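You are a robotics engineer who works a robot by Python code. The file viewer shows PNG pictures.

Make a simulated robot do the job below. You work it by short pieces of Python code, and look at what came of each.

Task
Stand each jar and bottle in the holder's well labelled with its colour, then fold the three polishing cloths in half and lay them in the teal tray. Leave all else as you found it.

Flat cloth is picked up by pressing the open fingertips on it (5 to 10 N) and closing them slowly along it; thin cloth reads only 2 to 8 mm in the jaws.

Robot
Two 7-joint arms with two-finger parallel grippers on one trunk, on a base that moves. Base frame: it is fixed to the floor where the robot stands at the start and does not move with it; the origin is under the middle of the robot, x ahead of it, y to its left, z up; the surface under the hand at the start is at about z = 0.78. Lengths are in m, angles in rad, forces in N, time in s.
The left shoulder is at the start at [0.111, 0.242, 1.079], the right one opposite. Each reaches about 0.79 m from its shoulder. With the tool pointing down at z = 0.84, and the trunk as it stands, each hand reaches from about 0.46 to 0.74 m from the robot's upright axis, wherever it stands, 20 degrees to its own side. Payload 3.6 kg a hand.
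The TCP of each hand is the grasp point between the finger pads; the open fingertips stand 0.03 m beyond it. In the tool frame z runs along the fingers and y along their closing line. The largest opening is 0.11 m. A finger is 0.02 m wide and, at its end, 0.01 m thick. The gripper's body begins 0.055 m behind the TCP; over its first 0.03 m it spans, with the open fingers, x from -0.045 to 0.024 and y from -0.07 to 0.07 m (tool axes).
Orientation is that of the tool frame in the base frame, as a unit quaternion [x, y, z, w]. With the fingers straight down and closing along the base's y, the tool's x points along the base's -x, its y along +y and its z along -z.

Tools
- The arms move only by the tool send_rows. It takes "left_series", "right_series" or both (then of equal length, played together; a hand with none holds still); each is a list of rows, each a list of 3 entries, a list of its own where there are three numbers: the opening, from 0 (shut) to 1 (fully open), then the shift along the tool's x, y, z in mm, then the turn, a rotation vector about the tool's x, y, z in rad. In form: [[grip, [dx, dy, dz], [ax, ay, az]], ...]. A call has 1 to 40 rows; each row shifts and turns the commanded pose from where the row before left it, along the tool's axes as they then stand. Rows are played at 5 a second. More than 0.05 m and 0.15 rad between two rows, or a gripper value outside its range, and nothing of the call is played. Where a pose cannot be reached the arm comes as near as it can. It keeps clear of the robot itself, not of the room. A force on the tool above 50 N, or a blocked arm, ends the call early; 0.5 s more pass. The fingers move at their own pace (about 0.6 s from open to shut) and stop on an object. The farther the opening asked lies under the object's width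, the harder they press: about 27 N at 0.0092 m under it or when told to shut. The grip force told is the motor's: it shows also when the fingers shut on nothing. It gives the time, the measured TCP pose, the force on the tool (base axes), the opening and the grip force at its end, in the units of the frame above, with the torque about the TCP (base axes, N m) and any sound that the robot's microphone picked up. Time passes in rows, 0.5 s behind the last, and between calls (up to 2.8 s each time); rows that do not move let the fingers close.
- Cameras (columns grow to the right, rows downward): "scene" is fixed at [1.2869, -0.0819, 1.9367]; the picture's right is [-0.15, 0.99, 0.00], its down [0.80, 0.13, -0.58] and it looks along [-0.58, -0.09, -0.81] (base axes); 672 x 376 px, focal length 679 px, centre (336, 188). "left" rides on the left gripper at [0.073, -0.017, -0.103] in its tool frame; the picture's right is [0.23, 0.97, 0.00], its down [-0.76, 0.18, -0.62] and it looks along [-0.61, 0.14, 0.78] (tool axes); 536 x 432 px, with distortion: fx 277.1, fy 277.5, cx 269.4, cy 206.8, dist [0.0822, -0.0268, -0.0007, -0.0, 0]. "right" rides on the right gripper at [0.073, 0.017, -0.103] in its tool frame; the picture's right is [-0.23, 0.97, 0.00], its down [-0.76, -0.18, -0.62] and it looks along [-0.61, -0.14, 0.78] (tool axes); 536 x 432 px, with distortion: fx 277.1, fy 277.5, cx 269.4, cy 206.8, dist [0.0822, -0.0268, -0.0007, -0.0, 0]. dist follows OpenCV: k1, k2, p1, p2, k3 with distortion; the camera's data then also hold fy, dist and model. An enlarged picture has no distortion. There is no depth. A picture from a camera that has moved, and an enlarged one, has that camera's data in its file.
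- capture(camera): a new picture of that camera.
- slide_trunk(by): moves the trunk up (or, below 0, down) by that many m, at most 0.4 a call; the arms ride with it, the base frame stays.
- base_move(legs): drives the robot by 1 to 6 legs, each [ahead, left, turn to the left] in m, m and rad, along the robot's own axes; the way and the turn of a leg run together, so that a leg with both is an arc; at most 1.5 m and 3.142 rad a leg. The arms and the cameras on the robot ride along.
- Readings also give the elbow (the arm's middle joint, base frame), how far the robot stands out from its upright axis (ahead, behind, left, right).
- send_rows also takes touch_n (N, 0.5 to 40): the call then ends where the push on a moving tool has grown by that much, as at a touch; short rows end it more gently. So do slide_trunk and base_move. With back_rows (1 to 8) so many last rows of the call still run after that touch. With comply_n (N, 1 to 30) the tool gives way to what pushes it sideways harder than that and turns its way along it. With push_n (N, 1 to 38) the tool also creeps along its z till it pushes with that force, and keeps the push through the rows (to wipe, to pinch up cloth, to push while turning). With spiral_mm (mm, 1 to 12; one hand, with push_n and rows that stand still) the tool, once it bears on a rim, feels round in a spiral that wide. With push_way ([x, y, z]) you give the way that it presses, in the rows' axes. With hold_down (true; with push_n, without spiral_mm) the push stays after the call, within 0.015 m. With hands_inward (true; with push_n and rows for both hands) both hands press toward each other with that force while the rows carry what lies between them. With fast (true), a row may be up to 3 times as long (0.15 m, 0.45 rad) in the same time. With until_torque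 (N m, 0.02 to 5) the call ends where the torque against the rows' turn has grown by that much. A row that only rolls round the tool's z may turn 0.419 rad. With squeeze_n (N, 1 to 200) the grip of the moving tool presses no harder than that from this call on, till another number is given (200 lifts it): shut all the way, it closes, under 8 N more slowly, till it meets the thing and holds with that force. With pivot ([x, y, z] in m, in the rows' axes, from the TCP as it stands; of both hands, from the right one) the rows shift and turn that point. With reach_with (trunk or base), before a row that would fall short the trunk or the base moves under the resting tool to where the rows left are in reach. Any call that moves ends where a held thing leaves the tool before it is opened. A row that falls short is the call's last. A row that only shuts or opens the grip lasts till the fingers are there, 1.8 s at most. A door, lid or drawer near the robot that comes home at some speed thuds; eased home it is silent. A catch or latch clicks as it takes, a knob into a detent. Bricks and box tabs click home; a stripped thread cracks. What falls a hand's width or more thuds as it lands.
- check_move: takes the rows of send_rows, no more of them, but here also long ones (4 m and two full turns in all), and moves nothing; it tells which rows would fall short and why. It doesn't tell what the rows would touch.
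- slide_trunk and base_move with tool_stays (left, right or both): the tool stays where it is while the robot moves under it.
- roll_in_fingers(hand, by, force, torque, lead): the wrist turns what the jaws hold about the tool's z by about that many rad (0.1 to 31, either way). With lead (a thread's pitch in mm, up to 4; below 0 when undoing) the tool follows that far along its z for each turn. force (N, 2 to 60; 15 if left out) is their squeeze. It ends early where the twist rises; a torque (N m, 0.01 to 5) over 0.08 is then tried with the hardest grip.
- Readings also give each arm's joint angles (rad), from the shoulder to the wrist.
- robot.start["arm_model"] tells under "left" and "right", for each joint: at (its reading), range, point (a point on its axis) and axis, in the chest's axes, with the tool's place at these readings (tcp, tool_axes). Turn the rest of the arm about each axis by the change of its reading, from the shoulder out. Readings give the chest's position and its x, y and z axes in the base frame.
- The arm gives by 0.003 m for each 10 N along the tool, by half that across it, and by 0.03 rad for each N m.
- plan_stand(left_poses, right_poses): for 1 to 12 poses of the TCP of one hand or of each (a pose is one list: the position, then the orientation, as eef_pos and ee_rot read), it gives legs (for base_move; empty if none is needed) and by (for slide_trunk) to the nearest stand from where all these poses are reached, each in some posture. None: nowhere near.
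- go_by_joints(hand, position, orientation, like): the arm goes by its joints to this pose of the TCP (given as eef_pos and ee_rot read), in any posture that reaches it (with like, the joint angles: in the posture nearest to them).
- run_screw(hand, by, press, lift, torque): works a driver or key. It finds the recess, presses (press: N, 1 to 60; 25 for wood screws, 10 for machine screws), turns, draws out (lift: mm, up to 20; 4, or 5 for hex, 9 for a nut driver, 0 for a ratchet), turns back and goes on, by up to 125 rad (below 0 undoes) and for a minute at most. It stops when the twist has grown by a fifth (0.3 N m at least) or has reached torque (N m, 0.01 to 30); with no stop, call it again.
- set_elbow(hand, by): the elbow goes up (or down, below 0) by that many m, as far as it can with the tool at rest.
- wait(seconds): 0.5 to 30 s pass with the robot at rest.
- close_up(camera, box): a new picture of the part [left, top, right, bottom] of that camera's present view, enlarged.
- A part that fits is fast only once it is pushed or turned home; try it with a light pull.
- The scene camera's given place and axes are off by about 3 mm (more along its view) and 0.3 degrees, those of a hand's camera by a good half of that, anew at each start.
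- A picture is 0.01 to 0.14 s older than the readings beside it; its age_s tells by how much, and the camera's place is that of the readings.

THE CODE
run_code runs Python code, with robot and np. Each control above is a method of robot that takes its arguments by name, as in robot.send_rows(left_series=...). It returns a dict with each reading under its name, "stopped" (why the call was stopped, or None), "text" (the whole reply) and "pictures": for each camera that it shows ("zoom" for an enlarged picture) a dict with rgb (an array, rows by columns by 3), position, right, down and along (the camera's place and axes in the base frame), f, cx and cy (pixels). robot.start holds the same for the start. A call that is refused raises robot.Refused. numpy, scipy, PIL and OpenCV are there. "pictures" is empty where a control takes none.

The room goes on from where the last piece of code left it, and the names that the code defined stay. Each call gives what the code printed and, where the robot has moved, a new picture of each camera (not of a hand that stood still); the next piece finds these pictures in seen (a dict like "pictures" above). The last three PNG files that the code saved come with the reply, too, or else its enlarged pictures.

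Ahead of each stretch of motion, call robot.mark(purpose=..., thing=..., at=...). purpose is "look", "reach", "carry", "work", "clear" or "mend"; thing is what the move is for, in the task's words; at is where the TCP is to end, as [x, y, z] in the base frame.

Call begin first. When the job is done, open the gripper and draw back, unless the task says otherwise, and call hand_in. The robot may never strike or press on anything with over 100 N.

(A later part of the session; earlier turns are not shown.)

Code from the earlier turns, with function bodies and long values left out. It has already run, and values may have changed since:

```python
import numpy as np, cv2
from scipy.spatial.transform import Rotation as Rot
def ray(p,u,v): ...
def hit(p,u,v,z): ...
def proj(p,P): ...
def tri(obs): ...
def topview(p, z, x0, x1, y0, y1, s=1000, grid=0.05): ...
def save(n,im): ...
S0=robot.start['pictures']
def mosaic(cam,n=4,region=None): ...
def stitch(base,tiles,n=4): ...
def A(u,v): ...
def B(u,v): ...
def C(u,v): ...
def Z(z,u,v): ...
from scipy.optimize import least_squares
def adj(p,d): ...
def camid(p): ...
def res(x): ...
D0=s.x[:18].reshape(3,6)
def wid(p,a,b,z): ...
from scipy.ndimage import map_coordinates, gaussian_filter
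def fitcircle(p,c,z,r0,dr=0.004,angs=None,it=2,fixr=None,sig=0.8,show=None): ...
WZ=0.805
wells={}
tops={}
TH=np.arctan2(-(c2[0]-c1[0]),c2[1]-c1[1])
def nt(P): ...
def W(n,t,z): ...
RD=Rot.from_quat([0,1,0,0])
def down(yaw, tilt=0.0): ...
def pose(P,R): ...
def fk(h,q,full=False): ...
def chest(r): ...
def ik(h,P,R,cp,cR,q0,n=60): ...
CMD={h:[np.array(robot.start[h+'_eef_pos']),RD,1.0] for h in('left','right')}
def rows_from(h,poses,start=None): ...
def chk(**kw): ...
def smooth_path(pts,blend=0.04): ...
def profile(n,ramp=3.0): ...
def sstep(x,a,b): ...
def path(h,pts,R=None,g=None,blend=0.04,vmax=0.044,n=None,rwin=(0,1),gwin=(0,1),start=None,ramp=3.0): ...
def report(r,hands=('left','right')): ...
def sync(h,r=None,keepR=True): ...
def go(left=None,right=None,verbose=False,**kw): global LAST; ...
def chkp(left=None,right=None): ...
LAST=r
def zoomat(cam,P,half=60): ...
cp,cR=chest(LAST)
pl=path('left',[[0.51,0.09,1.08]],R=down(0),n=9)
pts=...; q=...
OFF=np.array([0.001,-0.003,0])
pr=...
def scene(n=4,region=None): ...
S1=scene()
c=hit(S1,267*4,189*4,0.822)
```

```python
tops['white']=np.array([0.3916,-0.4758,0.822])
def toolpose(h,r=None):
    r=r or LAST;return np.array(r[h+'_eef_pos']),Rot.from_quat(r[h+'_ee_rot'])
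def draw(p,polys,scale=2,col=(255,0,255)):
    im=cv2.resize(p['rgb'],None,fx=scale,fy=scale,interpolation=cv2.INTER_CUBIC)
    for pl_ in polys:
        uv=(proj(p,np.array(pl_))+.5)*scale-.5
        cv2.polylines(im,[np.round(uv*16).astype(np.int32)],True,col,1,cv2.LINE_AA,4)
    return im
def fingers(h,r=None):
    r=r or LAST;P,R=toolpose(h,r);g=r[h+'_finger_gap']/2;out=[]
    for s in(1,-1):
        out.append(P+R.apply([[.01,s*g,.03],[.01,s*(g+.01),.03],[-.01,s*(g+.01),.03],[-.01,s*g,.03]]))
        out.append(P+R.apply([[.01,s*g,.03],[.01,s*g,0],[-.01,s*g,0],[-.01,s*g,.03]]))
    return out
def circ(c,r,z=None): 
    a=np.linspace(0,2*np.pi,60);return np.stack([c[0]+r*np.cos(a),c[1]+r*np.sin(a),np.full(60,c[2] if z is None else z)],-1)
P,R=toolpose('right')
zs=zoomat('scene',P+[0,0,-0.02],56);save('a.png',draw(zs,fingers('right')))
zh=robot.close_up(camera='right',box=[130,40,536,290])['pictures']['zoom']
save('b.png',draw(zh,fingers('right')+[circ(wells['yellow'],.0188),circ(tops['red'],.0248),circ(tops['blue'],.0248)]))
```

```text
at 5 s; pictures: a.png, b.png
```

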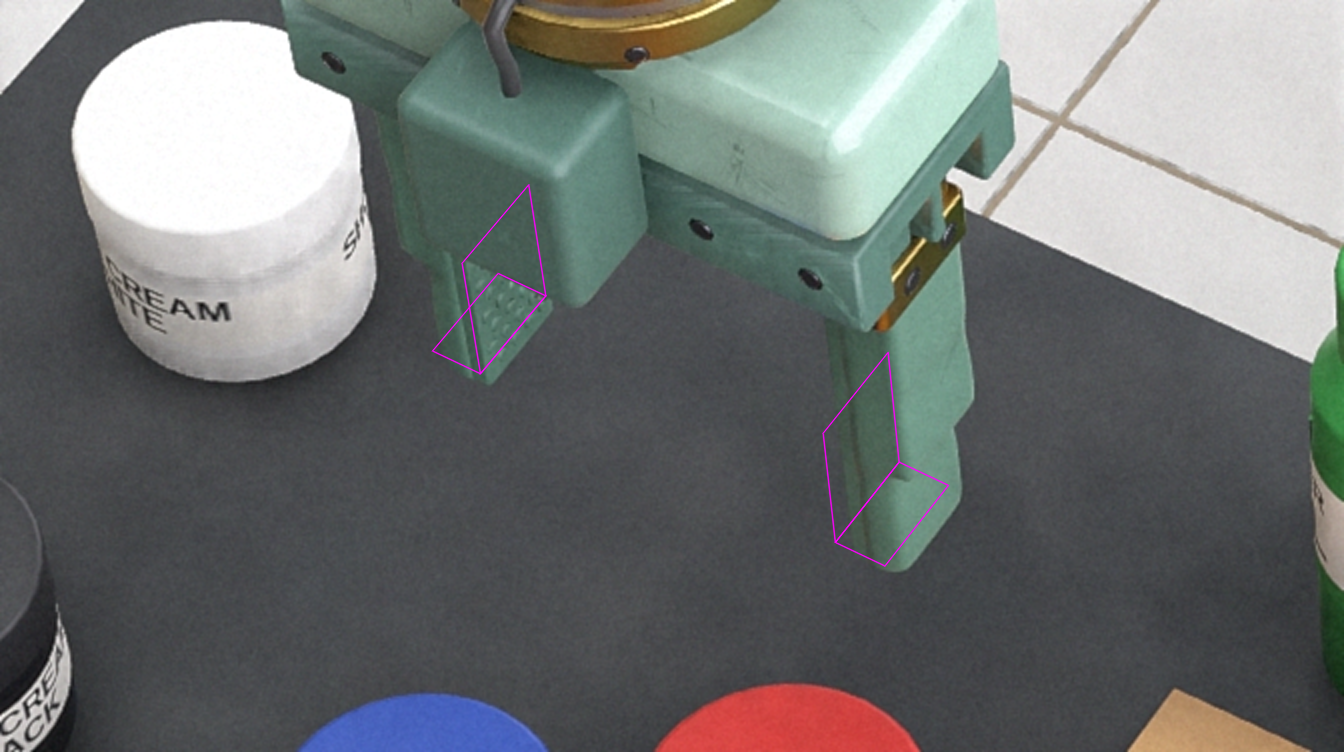

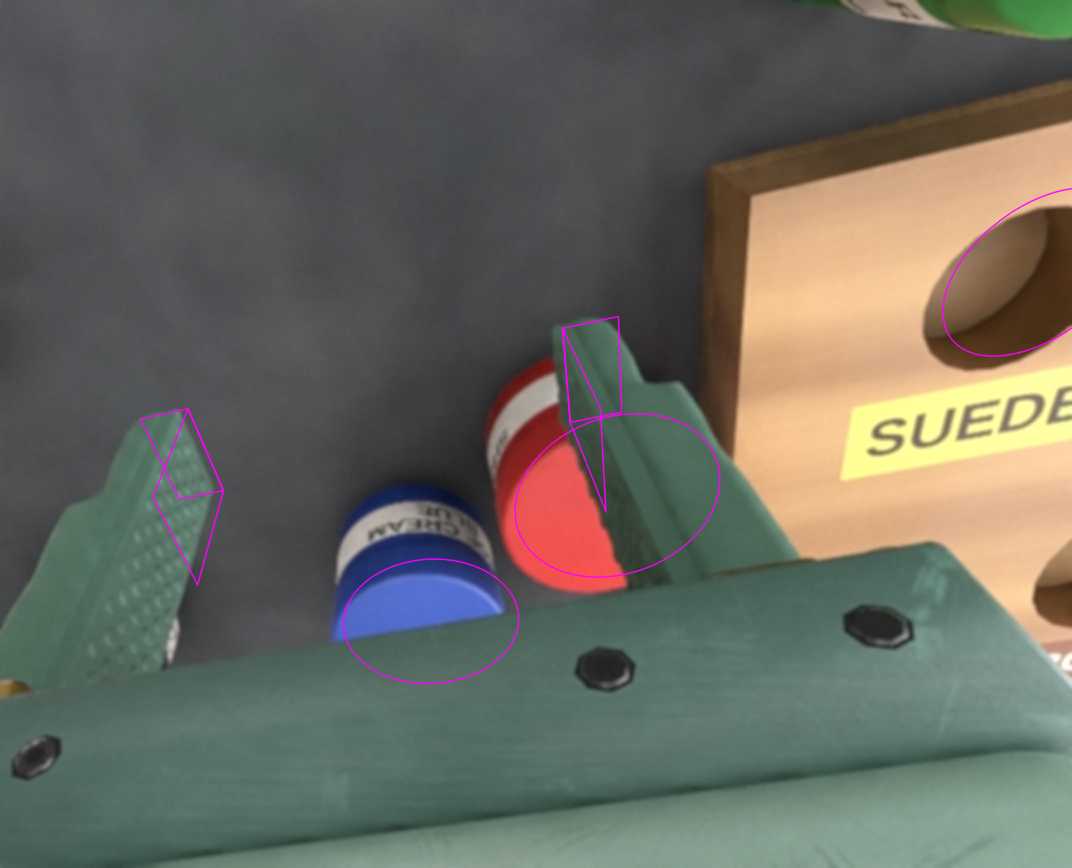

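```python
for h in CMD: sync(h,keepR=False)
OFF=np.array([0.0,-0.002,0.002])
def PZ(c,z): return np.r_[c[:2],z]
Y1=TH-np.radians(22)
pr=path('right',[PZ(tops['red'],0.870)+OFF,PZ(tops['red'],0.862)+OFF],R=down(Y1),g=0.58,blend=0.015,n=6)
robot.mark(purpose='reach',thing='red jar',at=list(PZ(tops['red'],0.839)+OFF))
r=go(right=pr)
P,R=toolpose('right')
zs=zoomat('scene',P+[0,0,-0.03],56);save('a.png',draw(zs,fingers('right')+[circ(tops['red'],.0248)]))
zh=robot.close_up(camera='right',box=[130,40,536,290])['pictures']['zoom']
save('b.png',draw(zh,fingers('right')+[circ(wells['yellow'],.0188),circ(tops['red'],.0248),circ(tops['blue'],.0248)]))
```

```text
t 6.5 stopped: None
right pos [ 0.5216 -0.3437  0.8644] nt [ 0.6088 -0.1399  0.8644] err mm [-0.1  0.8  0.4] rot err [ 0.002 -0.005  0.006] F [-0.2, -0.2, 0.1] gap 0.0657 gf 0.2 elbow nt [ 0.445 -0.375  1.004]
["right joints allow a turn about the tool's z of: [0.873, -5.585]"]
at 6 s; pictures: scene, right, a.png, b.png
```

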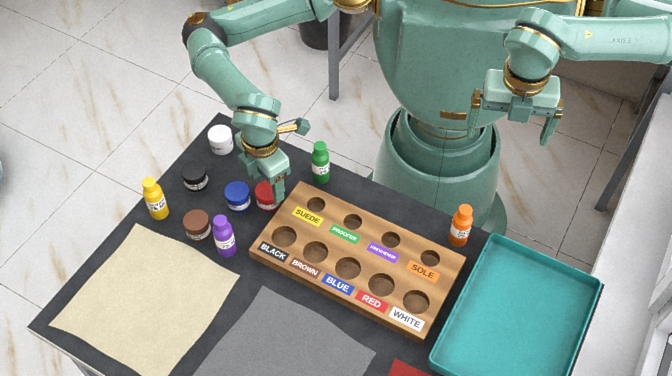

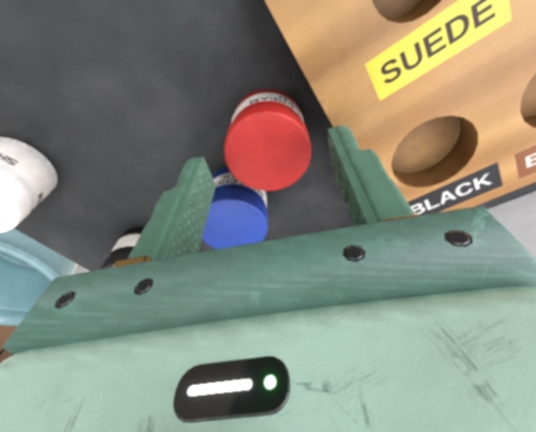

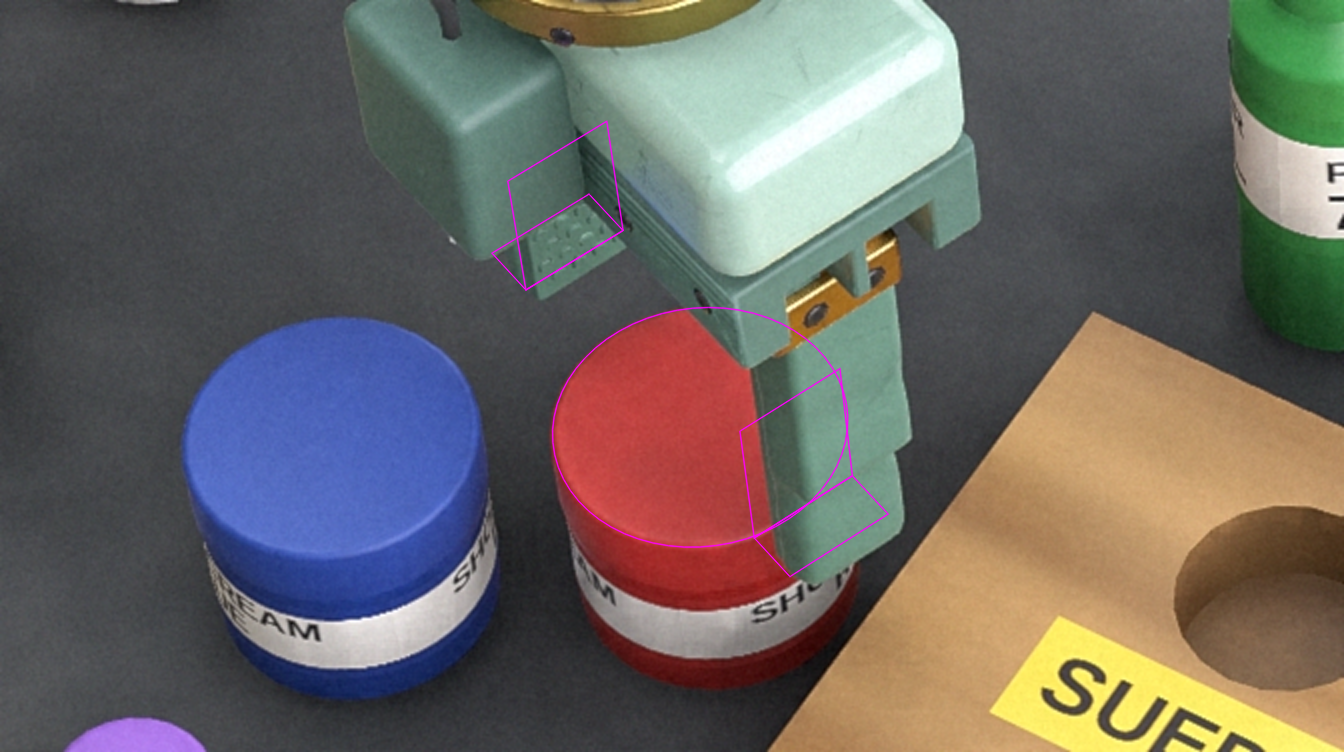

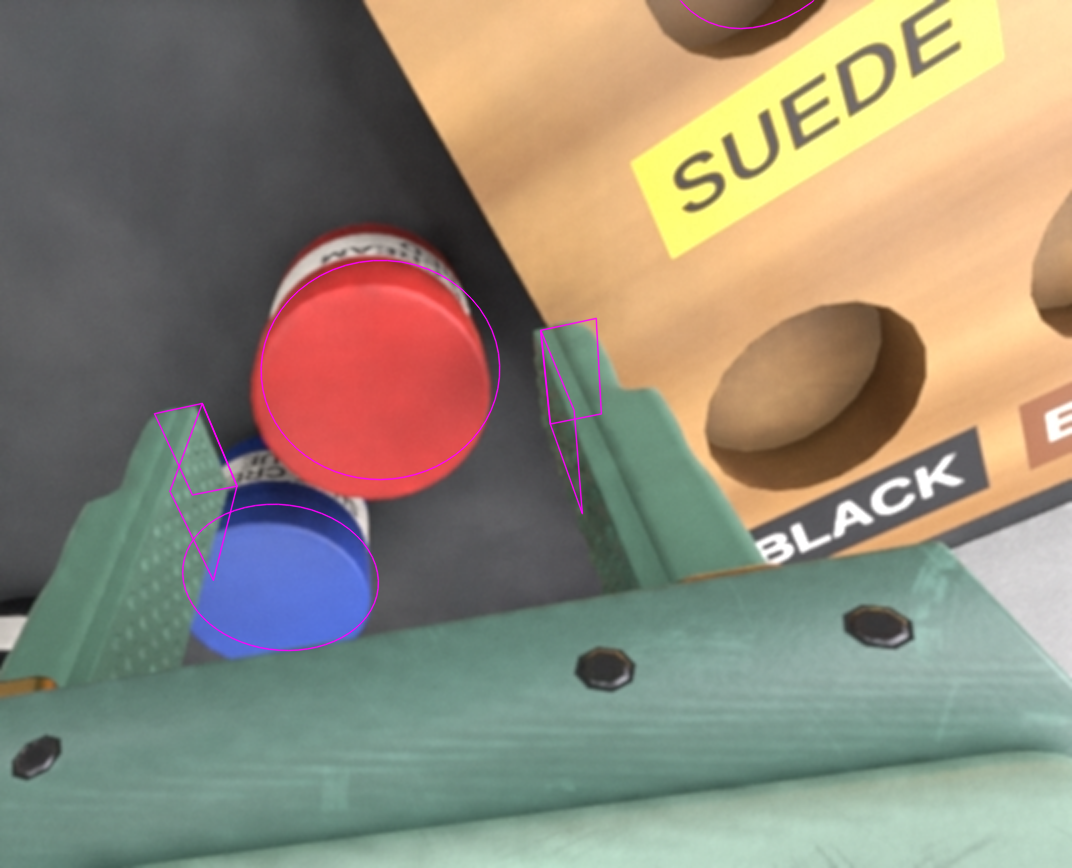

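```python
def edgepts(p,c,r,dr,angs=None,sig=0.8,img=None):
    img=gaussian_filter(p['rgb'].astype(float),(sig,sig,0)) if img is None else img
    angs=np.radians(np.arange(0,360,6) if angs is None else angs);rs=np.arange(r-dr,r+dr,0.0001);out=[]
    for a in angs:
        P=np.stack([c[0]+rs*np.cos(a),c[1]+rs*np.sin(a),np.full_like(rs,c[2])],-1);uv=proj(p,P)
        if uv.min()<1 or uv[:,0].max()>img.shape[1]-2 or uv[:,1].max()>img.shape[0]-2: continue
        v=np.stack([map_coordinates(img[...,j],[uv[:,1],uv[:,0]],order=1) for j in range(3)],-1)
        g=np.linalg.norm(np.gradient(gaussian_filter(v,(2,0)),axis=0),axis=1);i=np.argmax(g)
        if 0<i<len(rs)-1: out.append(uv[i])
    return np.array(out).reshape(-1,2)
def rays(p,uv):
    if p.get('dist') is not None:
        K=np.array([[p['f'],0,p['cx']],[0,p['fy'],p['cy']],[0,0,1.]]);xy=cv2.undistortPoints(uv[:,None,:].astype(float),K,np.array(p['dist'],float))[:,0]
    else: xy=(uv-[p['cx'],p['cy']])/p['f']
    return np.array(p['along'])+xy[:,:1]*np.array(p['right'])+xy[:,1:]*np.array(p['down'])
def hits(p,uv,z):
    d=rays(p,uv);o=np.array(p['position']);return o+d*((z-o[2])/d[:,2:])
def locate(p,circles,d0=None,drs=(0.005,0.002,0.001),rotsig=0.005):
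    d=np.zeros(6) if d0 is None else np.array(d0,float);img=gaussian_filter(p['rgb'].astype(float),(.7,.7,0));dp=d.copy()
    for dr in drs:
        q=adj(p,d);E=[(edgepts(q,c,r,dr,img=img),c,r) for c,r in circles];E=[e for e in E if len(e[0])>5]
        def f(x):
            q=adj(p,x);return np.concatenate([(np.linalg.norm(hits(q,uv,c[2])[:,:2]-c[:2],axis=1)-r)/0.0003 for uv,c,r in E]+[(x[3:]-dp[3:])/rotsig,(x[:3]-dp[:3])/0.01])
        s=least_squares(f,d,loss='cauchy',x_scale=0.001);d=s.x
    e=f(d)[:-6];return d,len(e),np.mean(abs(e)<1)
WR={k:(0.0188 if k in('yellow','green','purple','orange') else 0.0248) for k in wells}
ph=robot.capture(camera='right')['pictures']['right']
cs=[(wells[k],WR[k]) for k in('yellow','black','brown')]
for rs_ in(0.005,0.0005): print(locate(ph,cs,[0,0.003,-0.002,0,0,0],rotsig=rs_))
d,_,_=locate(ph,cs,[0,0.003,-0.002,0,0,0])
zh=robot.close_up(camera='right',box=[130,0,536,290])['pictures']['zoom']
save('b.png',draw(adj(zh,d),[circ(wells[k],WR[k]) for k in('yellow','black','brown')]+[circ(tops['red'],.0248),circ(tops['blue'],.0248),circ(tops['red'],.024,0.78)]))
for nm,p in (('R0',S0['right']),):
    print(locate(p,[(wells['green'],.0188),(tops['white'],.0248),(tops['blue'],.0248)],D0[1]))
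print(locate(S0['left'],[(wells[k],WR[k]) for k in('yellow','purple','orange','blue','red')],D0[2]))
pl_=robot.capture(camera='left')['pictures']['left']
print(locate(pl_,[(wells[k],WR[k]) for k in('green','purple','orange','blue','brown','white')],D0[2]))
```

```text
(array([-0.0006,  0.0038, -0.0006,  0.0057,  0.0005,  0.0028]), 91, np.float64(0.945054945054945))
(array([-0.0006,  0.005 , -0.0008,  0.0001, -0.    ,  0.0004]), 91, np.float64(0.967032967032967))
(array([-0.0045, -0.0041, -0.0087,  0.0224, -0.017 ,  0.0136]), 180, np.float64(0.6777777777777778))
(array([-0.005 , -0.0039,  0.0006, -0.0037, -0.0047, -0.005 ]), 300, np.float64(0.7566666666666667))
(array([-0.0034, -0.0038,  0.002 , -0.0008, -0.0039, -0.0042]), 341, np.float64(0.7859237536656891))
at 6 s; pictures: b.png
```

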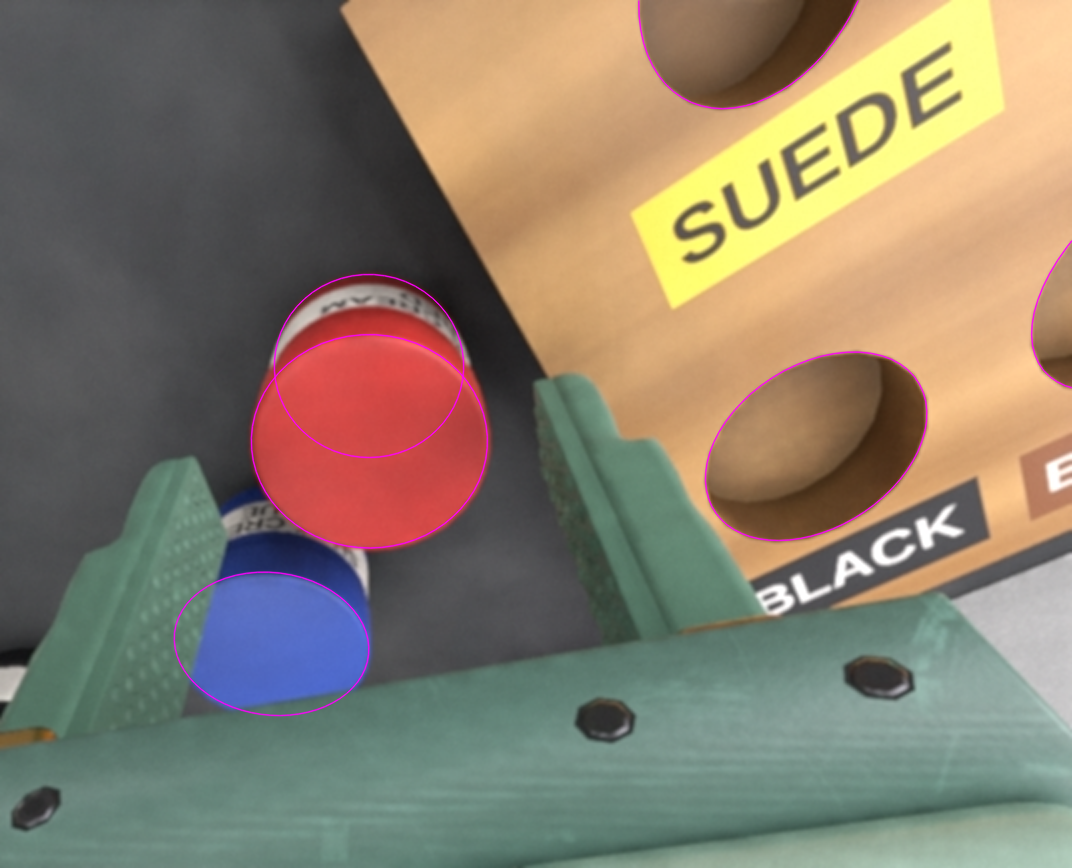

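```python
OFF=np.array([0.0,-0.003,0.0015])
def cal(h):
    # keep the commanded pose equal to what the arm was told, corrected by the steady reading
    sync(h,keepR=False)
def hold(h,g,n=1): return [(CMD[h][0].copy(),CMD[h][1],g)]*n
G=PZ(tops['red'],0.839)+OFF
pr=path('right',[G],n=4,ramp=2);pr+=[(G,pr[-1][1],0.0)]
robot.mark(purpose='reach',thing='red jar',at=list(G))
r=go(right=pr,squeeze_n=15)
```

```text
t 8.9 stopped: None
right pos [ 0.5218 -0.3451  0.8414] nt [ 0.6095 -0.1411  0.8414] err mm [0.1 0.4 0.9] rot err [ 0.002 -0.005  0.006] F [1.6, 0.4, 1.9] gap 0.0486 gf 13.2 elbow nt [ 0.441 -0.376  0.996]
["right joints allow a turn about the tool's z of: [0.873, -5.585]"]
at 9 s; pictures: scene, right
```

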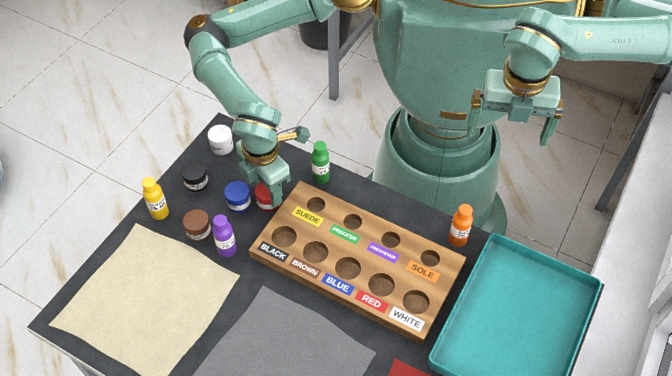

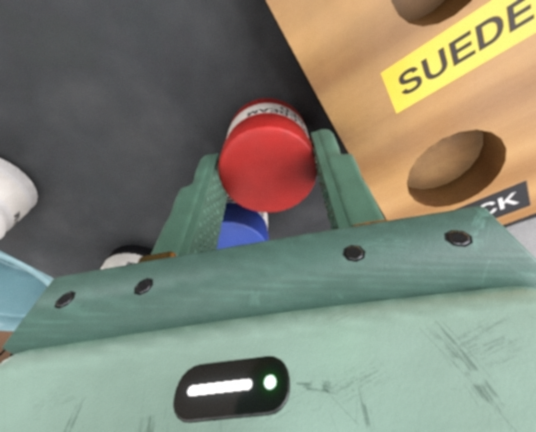

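```python
YP=TH+0.1
def carry(h,k,zg,yaw=None,zhi=None,off=None,via=(),clear=0.007,ex=(0,0,0)):
    off=OFF if off is None else off
    P=CMD[h][0];T_=PZ(wells[k],zg+0.025+clear)+off+np.array(ex)
    zhi=zhi or zg+0.065
    pr=path(h,[PZ(P,zhi)]+[PZ(v,zhi) for v in via]+[PZ(T_,zhi),T_],R=down(YP if yaw is None else yaw),blend=[0.022]+[0.06]*len(via)+[0.03],rwin=(0.12,0.9))
    return pr
pr=carry('right','red',0.839);print(len(pr),chkp(right=pr))
robot.mark(purpose='carry',thing='red jar',at=list(PZ(wells['red'],0.845)+OFF))
r=go(right=pr)
def views(h,k,rad):
    zs=zoomat('scene',wells[k]+[0,0,0.02],56)
    ph=robot.capture(camera=h)['pictures'][h]
    zh=robot.close_up(camera=h,box=[170,50,370,220])['pictures']['zoom']
    return zs,ph,zh
zs,ph,zh=views('right','red',.024)
save('a.png',draw(zs,[circ(wells['red'],.0248)]));save('b.png',draw(zh,[]))
```

```text
12 every row is in reach
t 11.7 stopped: None
right pos [ 0.6883 -0.0919  0.8739] nt [0.677  0.1543 0.8739] err mm [-0.6  1.2  1.4] rot err [ 0.004 -0.002  0.   ] F [0.0, -0.1, -0.6] gap 0.0486 gf 13.2 elbow nt [ 0.542 -0.092  0.991]
["right joints allow a turn about the tool's z of: [1.222, -5.061]"]
at 12 s; pictures: scene, right, a.png, b.png
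```

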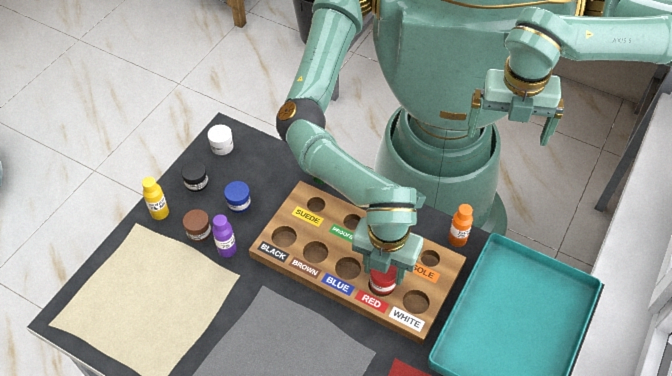

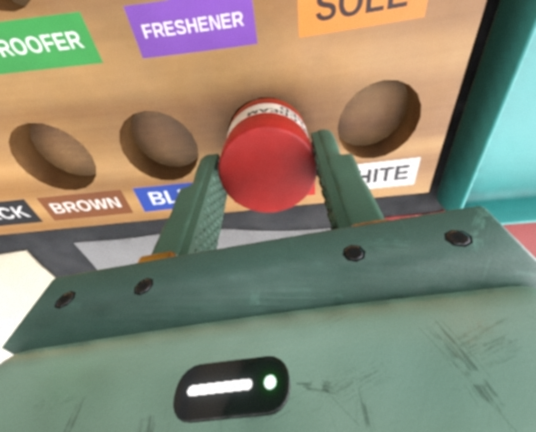

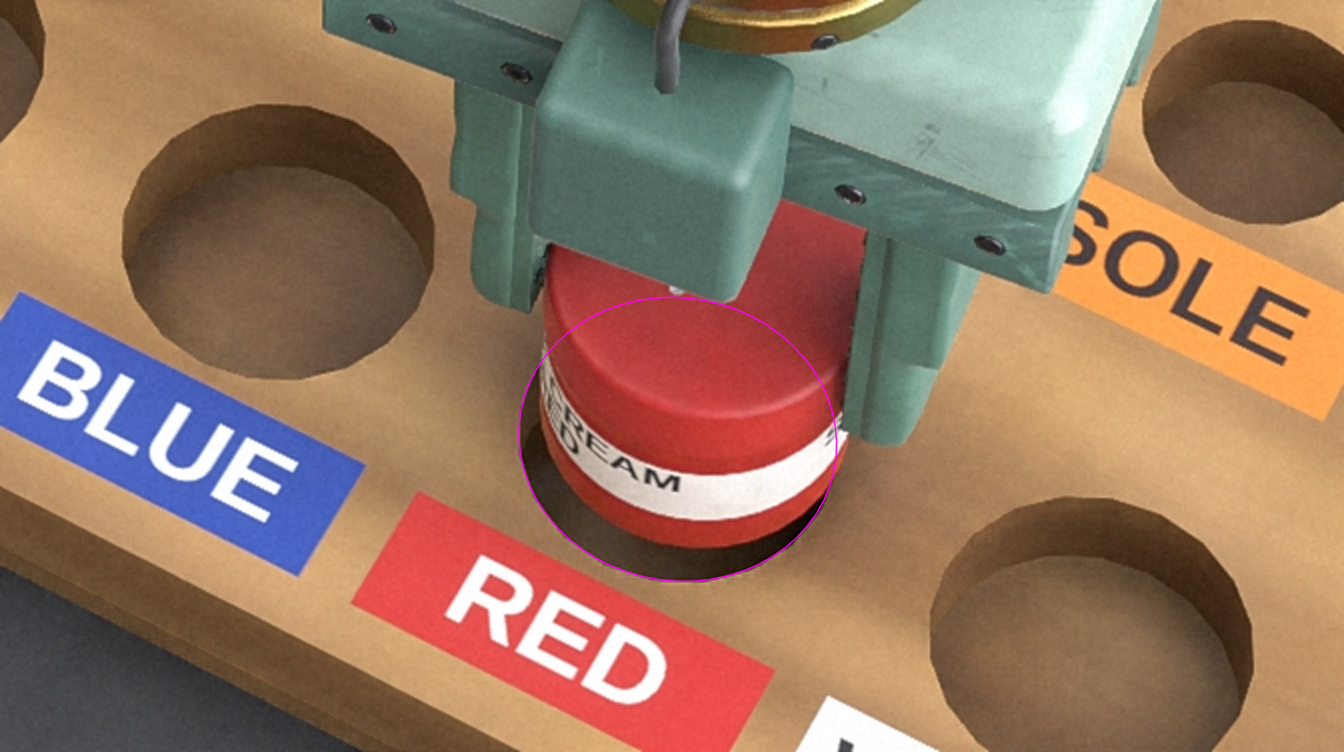

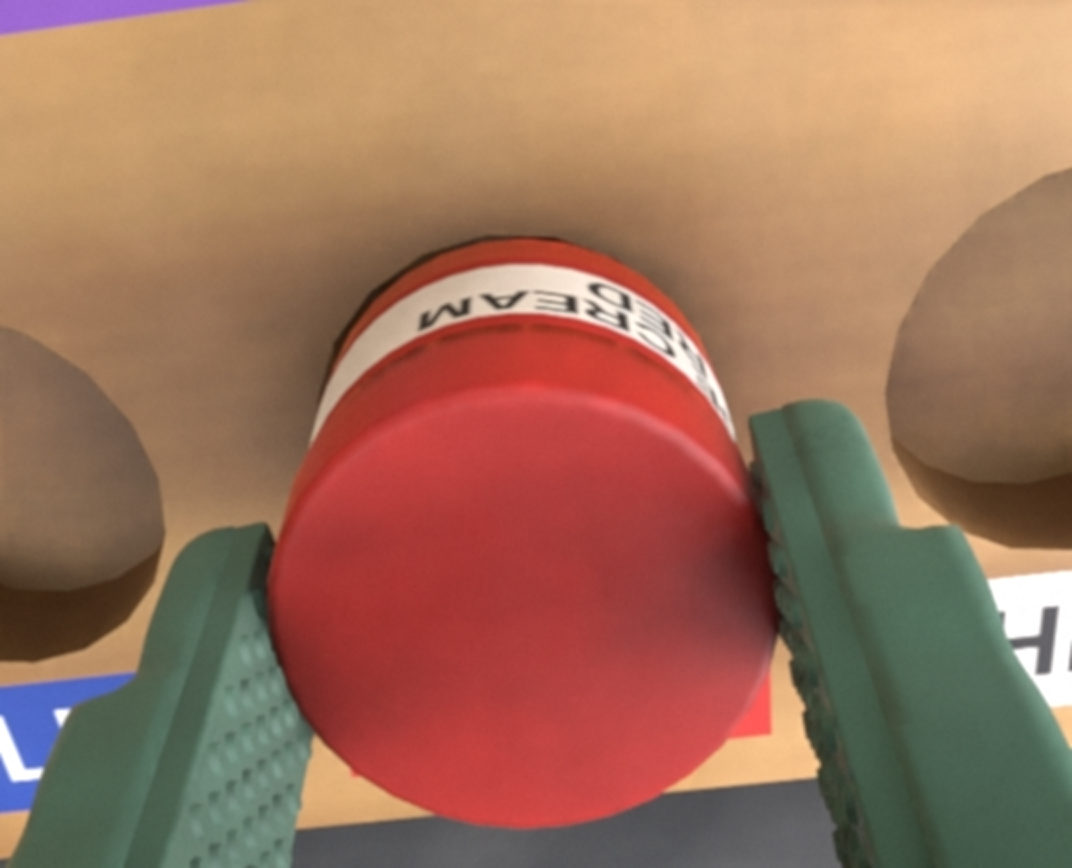

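```python
def fitobj(views,c0,drs=(0.002,0.0012,0.0008),tilt=False):
    # views: list of (pic,[(dz,r,angs)]); c0 bottom centre
    x=np.r_[c0,0,0].astype(float)
    def cen(x,dz): return x[:3]+np.array([x[3],x[4],1])*dz
    imgs=[gaussian_filter(p['rgb'].astype(float),(.9,.9,0)) for p,_ in views]
    for dr in drs:
        E=[(p,edgepts(p,cen(x,dz),r,dr,a,img=im),dz,r) for (p,L),im in zip(views,imgs) for dz,r,a in L]
        def parts(x):
            o=[]
            for p,uv,dz,r in E:
                c=cen(x,dz);n=np.array([x[3],x[4],1]);d=rays(p,uv);O=np.array(p['position'])
                Q=O+d*(((c-O)@n)/(d@n))[:,None];o.append((np.linalg.norm(Q-c,axis=1)-r)/0.0002)
            return o
        f=lambda x:np.concatenate(parts(x)+[x[3:]/(0.02 if tilt else 1e-4)])
        x=least_squares(f,x,loss='cauchy',x_scale=0.001).x
    return x,[(len(e),round(float(np.median(e))*0.2,2),round(float(np.mean(abs(e)<1.5)),2)) for e in parts(x) if len(e)]
d,n_,q_=locate(ph,[(wells[k],WR[k]) for k in('brown','blue','white')],[0,0.004,-0.001,0,0,0]);print(d,n_,q_)
zha=adj(zh,d)
c0=np.r_[wells['red'][:2]+[0,0.002],0.813]
VW=[(zs,[(0.001,.024,np.arange(-70,71,4)),(0.042,.0245,np.arange(-60,50,4))]),(zha,[(0.001,.024,np.arange(120,215,4)),(0.042,.0248,np.arange(-60,40,4))])]
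for tl in(False,True):
    x,e=fitobj(VW,c0,tilt=tl);print(x,e,'offset mm',(x[:3]-wells['red'])*1000)
def objc(x,dz,r): return circ(x[:3]+np.array([x[3],x[4],1])*dz,r)
save('a.png',draw(zs,[objc(x,.001,.024),objc(x,.042,.0248)]));save('b.png',draw(zha,[objc(x,.001,.024),objc(x,.042,.0248),circ(wells['red'],.0248)]))
```

```text
[-0.0023  0.0055 -0.0003  0.0046 -0.0025  0.0061] 180 0.9666666666666667
[ 0.6881 -0.088   0.813  -0.      0.    ] [(36, 0.04, 1.0), (28, -0.46, 0.0), (24, -0.52, 0.12), (25, -0.09, 0.84)] offset mm [-0.7962  2.1197  8.0047]
[ 0.6885 -0.0881  0.813  -0.0299  0.0134] [(36, -0.02, 1.0), (28, -0.01, 1.0), (24, -0.81, 0.21), (25, -0.03, 0.92)] offset mm [-0.3277  2.0126  7.9882]
at 12 s; pictures: a.png, b.png
```

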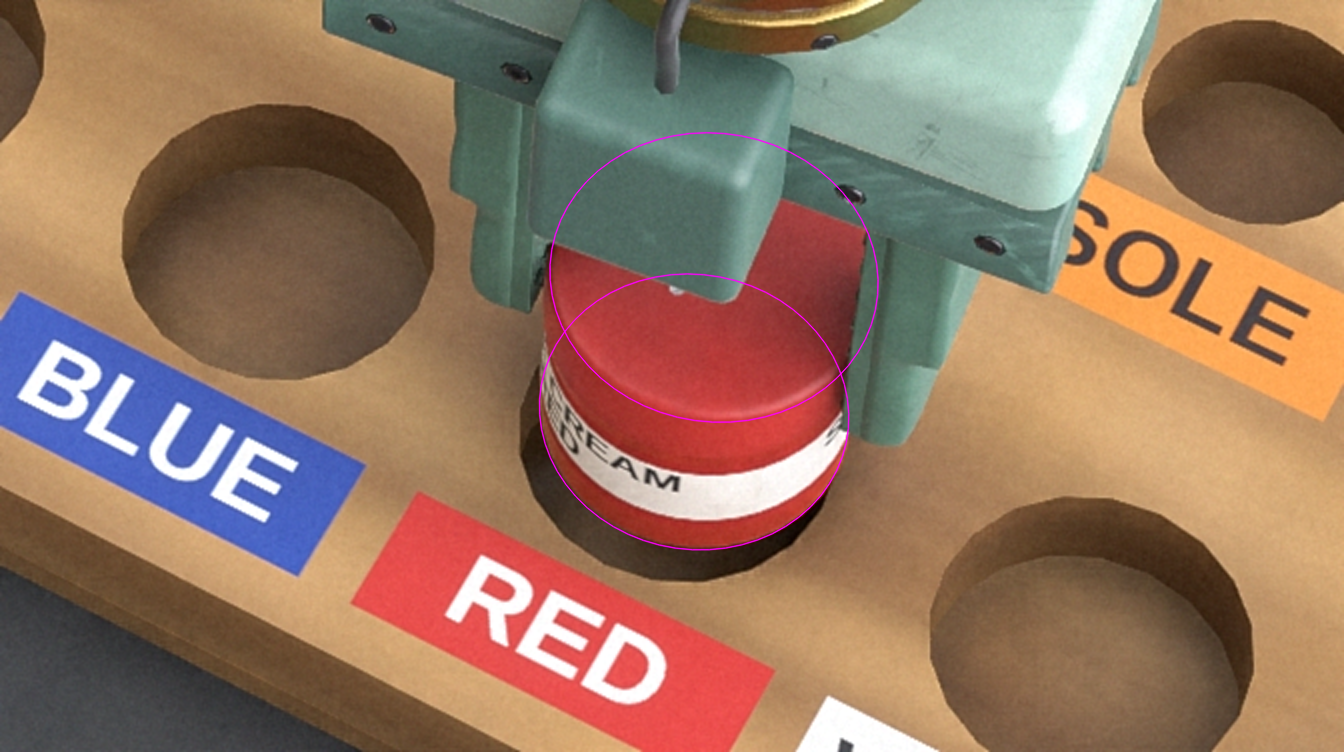

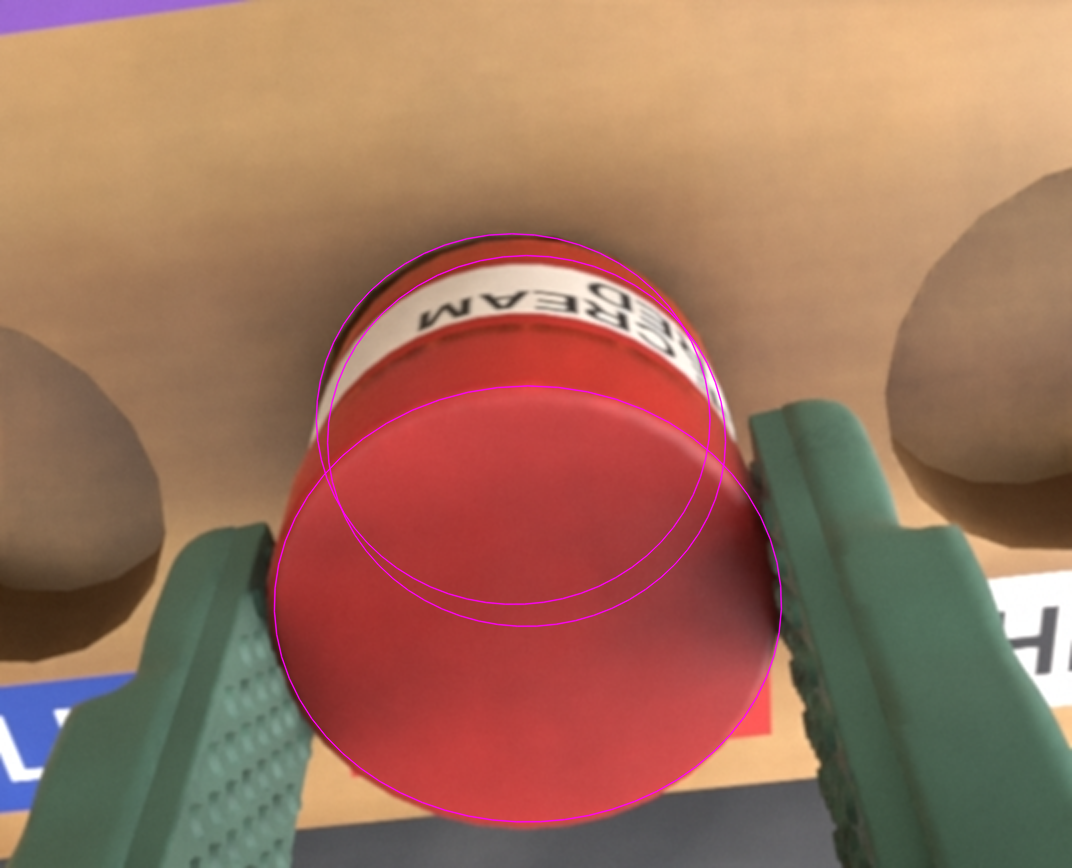

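```python
zb=zoomat('scene',tops['blue']-[0,0,0.02],30)
c=tops['blue']
save('a.png',draw(zb,[circ(c,.024,0.781),circ(c,.0248,0.822),circ(c,.0243,0.789),circ(c,.0243,0.803)],scale=1.5))
zh2=robot.close_up(camera='right',box=[215,80,325,170])['pictures']['zoom']
save('b.png',draw(adj(zh2,d),[circ(wells['red'],.0248)]))
zs2=zoomat('scene',wells['red']+[0,0,0.02],30)
save('c.png',draw(zs2,[objc(x,.001,.024),objc(x,.042,.0248),objc(x,.009,.0243),objc(x,.023,.0243)],scale=1.5))
```

```text
at 12 s; pictures: a.png, b.png, c.png
```

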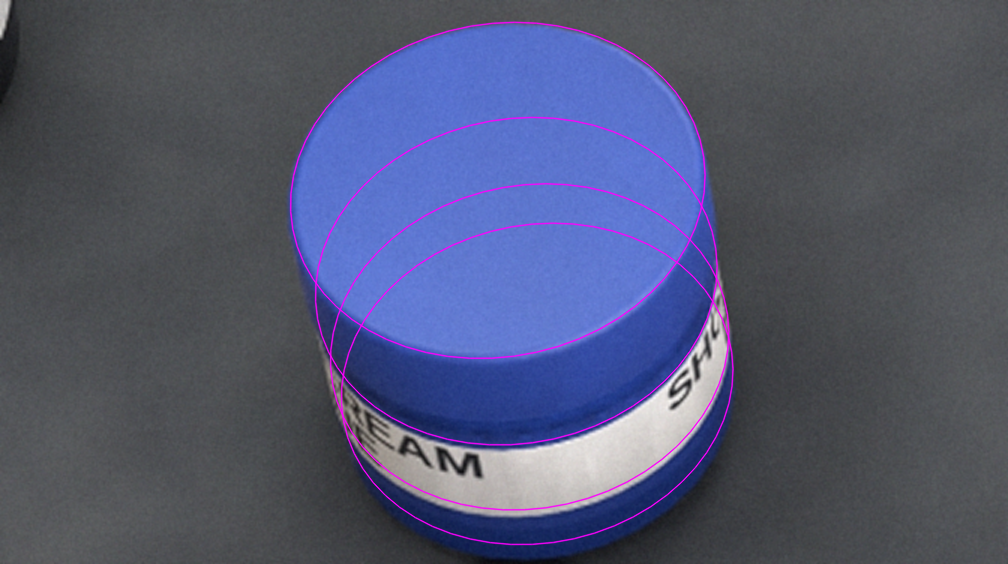

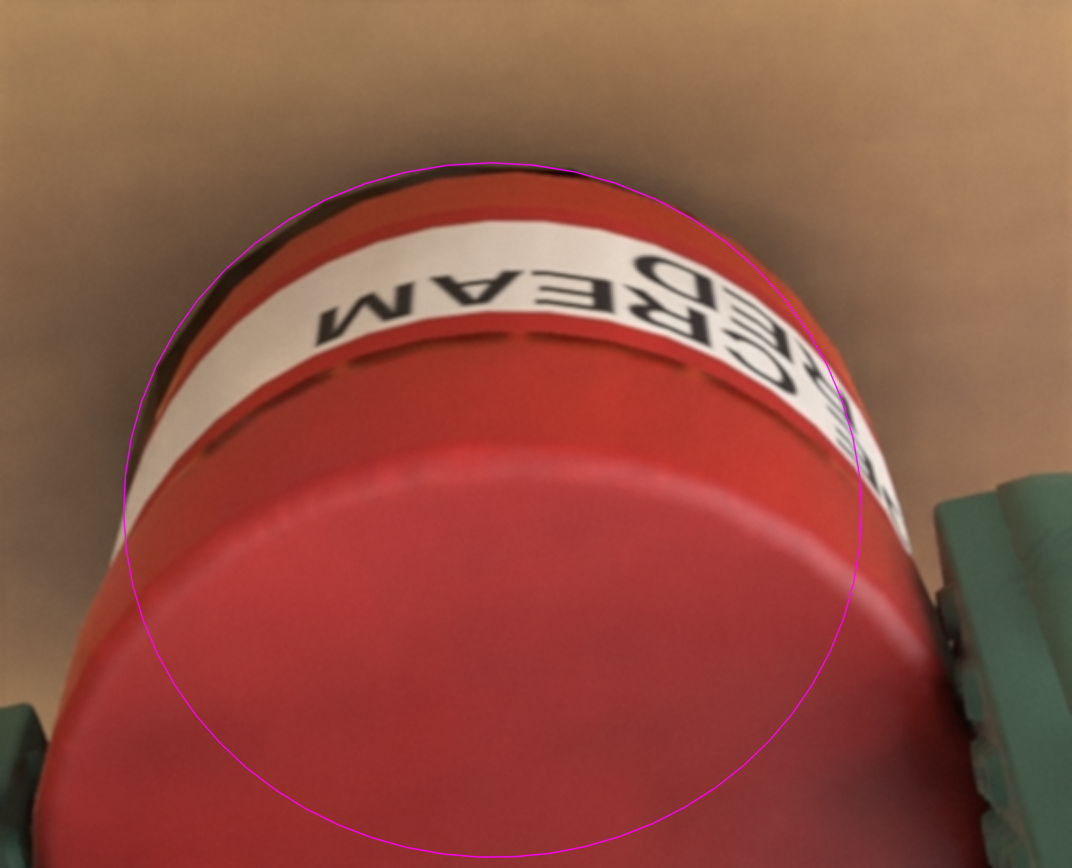

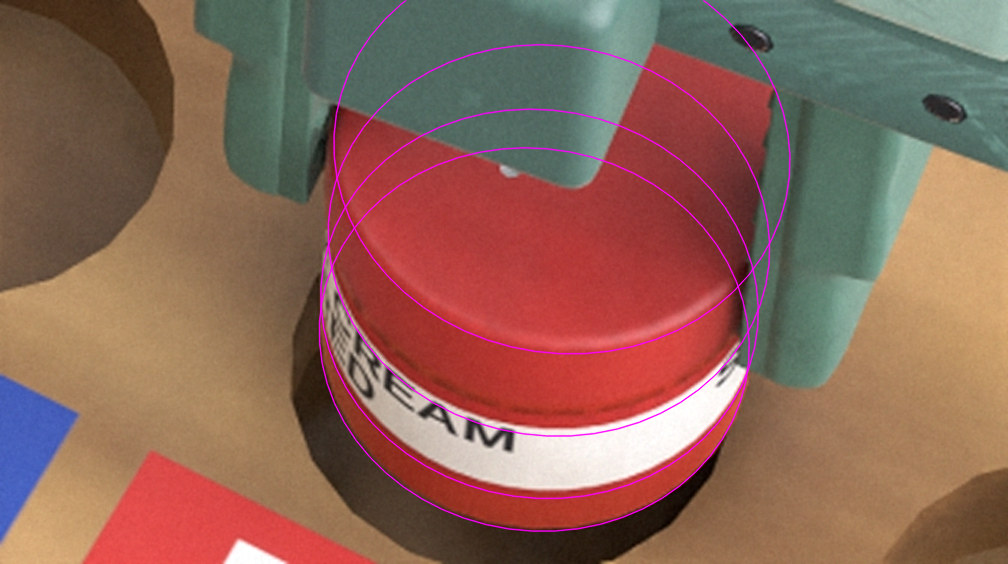

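```python
def ring(p,c,z,r,angs,dr=0.0015):
    x=np.array([z,r])
    for dr_ in(dr,dr/2):
        uv=edgepts(p,PZ(c,x[0]),x[1],dr_,angs)
        x=least_squares(lambda x:(np.linalg.norm(hits(p,uv,x[0])[:,:2]-c[:2],axis=1)-x[1])/0.0002,x,loss='cauchy',x_scale=0.001).x
    return x
for k in('blue','brown','white'):
    zb=zoomat('scene',tops[k]-[0,0,0.02],56);an=np.arange(-50,105,3)
    print(k,[ring(zb,tops[k],z,r,an) for z,r in((0.779,.024),(0.788,.0243),(0.8025,.0243))])
for k in('green','orange','yellow','purple'):
    zb=zoomat('scene',tops[k]-[0,0,0.05],56);an=np.arange(-50,105,3) if k!='orange' else np.arange(-85,70,3)
    print(k,[ring(zb,tops[k],z,r,an,0.003) for z,r in((0.779,.018),(0.808,.018),(0.835,.018))])
save('a.png',draw(zb,[circ(tops[k],.018,z) for z in(0.779,.808,.835,.855)]+[circ(tops[k],.0128)]))
```

```text
blue [array([0.778 , 0.0239]), array([0.7877, 0.0242]), array([0.803 , 0.0246])]
brown [array([0.7783, 0.0242]), array([0.7884, 0.0248]), array([0.8024, 0.0244])]
white [array([0.7786, 0.024 ]), array([0.7867, 0.0248]), array([0.8015, 0.0243])]
green [array([0.778 , 0.0177]), array([0.8103, 0.0186]), array([0.8338, 0.0177])]
orange [array([0.7783, 0.018 ]), array([0.8119, 0.0186]), array([0.8362, 0.019 ])]
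yellow [array([0.7784, 0.018 ]), array([0.812 , 0.0185]), array([0.835 , 0.0186])]
purple [array([0.7781, 0.0179]), array([0.812 , 0.0186]), array([0.8383, 0.0187])]
at 12 s; pictures: a.png
```

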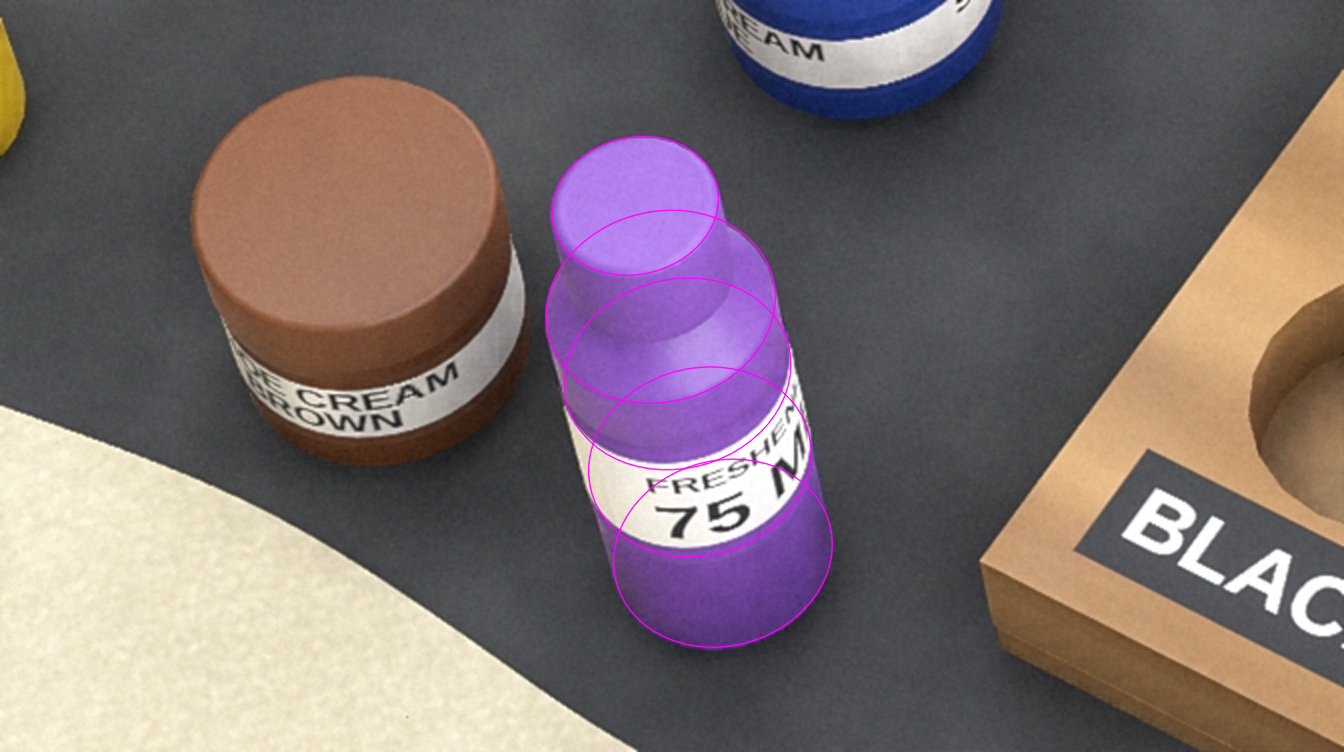

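```python
TZ=0.778
def measure(h,k,zb,dxy=(0,0),nb=None,d0=None,show=True):
    jar=WR[k]>0.02
    zs=zoomat('scene',wells[k]+[0,0,0.02 if jar else 0.035],56)
    ph=robot.capture(camera=h)['pictures'][h]
    zh=robot.close_up(camera=h,box=[180,30,360,220])['pictures']['zoom']
    d,n_,q_=locate(ph,[(wells[j],WR[j]) for j in nb],DH[h] if d0 is None else d0,rotsig=0.003);print('cam',d,n_,round(q_,2))
    zha=adj(zh,d);yaw=np.degrees(np.arctan2(*(-CMD[h][1].apply([1,0,0]))[1::-1]))
    a1=np.arange(-64,65,4);a2=yaw+180+np.arange(-48,49,4)
    if jar:
        M=[(0,.024),(.0098,.0244),(.0245,.0244),(.044,.0248)]
        VW=[(zs,[(*M[0],a1),(*M[1],a1)]),(zha,[(*M[0],a2),(*M[1],a2),(*M[3],yaw+np.arange(-50,51,4))])]
    else:
        M=[(0,.018),(.0337,.0185),(.060,.0186),(.106,.0128)]
        VW=[(zs,[(*M[0],a1),(*M[1],a1)]),(zha,[(*M[0],a2),(*M[1],a2),(*M[2],a2)])]
    c0=np.r_[wells[k][:2]+dxy,zb]
    c1,_,_,_=fitcircle(zs,c0,zb,M[0][1],0.0025,angs=a1,fixr=M[0][1])
    for tl in(False,True):
        x,e=fitobj(VW,c1,drs=(0.0012,0.0009,0.0006),tilt=tl);print('tilt',x[3:],e,'offset mm',((x[:3]-wells[k])*1000).round(2))
    print('scene only',((c1-wells[k])*1000).round(2))
    if show:
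        L=[objc(x,*m) for m in M]
        a=draw(zs,L[:2],1.3)[:,200:700];b=draw(zha,L[:2]+[L[3]]+[circ(wells[k],WR[k])],a.shape[0]/zha['rgb'].shape[0])
        n=min(len(a),len(b));save('m.png',np.hstack([a[:n],b[:n]]))
    return x,d
DH={'right':d.copy(),'left':np.array([-0.0034,-0.0038,0.002,-0.0008,-0.0039,-0.0042])}
x,d=measure('right','red',0.8115,(-0.002,0.002),('brown','blue','white'))
```

```text
cam [-0.0024  0.0054 -0.0003  0.0047 -0.0032  0.0061] 180 0.96
tilt [-0.  0.] [(33, 0.0, 1.0), (33, -0.09, 1.0), (25, -0.12, 1.0), (25, -0.02, 1.0), (26, -0.09, 1.0)] offset mm [-1.75  2.19  7.03]
tilt [-0.018   0.0068] [(33, -0.04, 1.0), (33, 0.02, 1.0), (25, -0.01, 1.0), (25, -0.06, 1.0), (26, -0.06, 1.0)] offset mm [-1.47  2.09  6.98]
scene only [-1.97  2.21  6.5 ]
at 12 s; pictures: m.png
```

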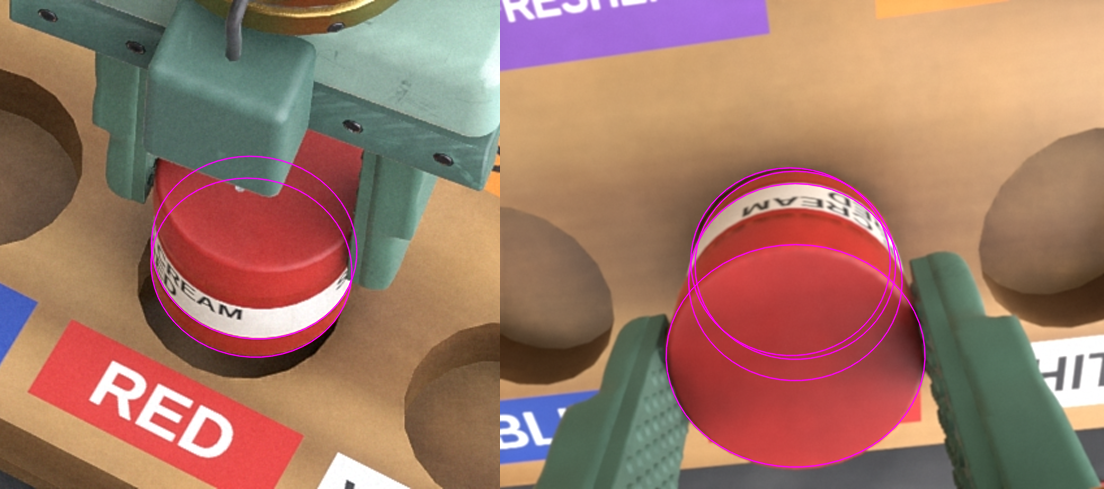

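```python
def insert(h,k,x,depth=0.020,touch=6):
    P,R,g=CMD[h];o=x[:3]-wells[k];hz=o[2]
    Q=P-np.r_[o[:2],0]
    zs_=[hz-0.0045,hz-0.002]+list(np.linspace(hz+0.002,hz+depth+0.002,5))
    pr=[(Q-[0,0,max(z,0.0005)],R,g) for z in zs_]
    z0=LAST[h+'_eef_pos'][2]
    r=go(**{h:pr},touch_n=touch)
    print('foot below rim mm',round((z0-r[h+'_eef_pos'][2]-hz)*1000,1));return r
r=insert('right','red',x)
```

```text
t 13.9 stopped: stopped in row 7 (right hand): the force on the tool changed by as much as was asked; the commanded pose now lies on the row's line, as far along as the tool got
right pos [ 0.6903 -0.0938  0.8488] nt [0.6796 0.1532 0.8488] err mm [-0.   1.4  5.3] rot err [ 0.004 -0.002  0.   ] F [-0.1, 0.1, 0.0] gap 0.0486 gf 12.9 elbow nt [ 0.537 -0.092  0.976]
["right joints allow a turn about the tool's z of: [1.222, -5.061]", "stopped in row 7 (right hand): the force on the tool changed by as much as was asked; the commanded pose now lies on the row's line, as far along as the tool got"]
foot below rim mm 18.1
at 14 s; pictures: scene, right
```

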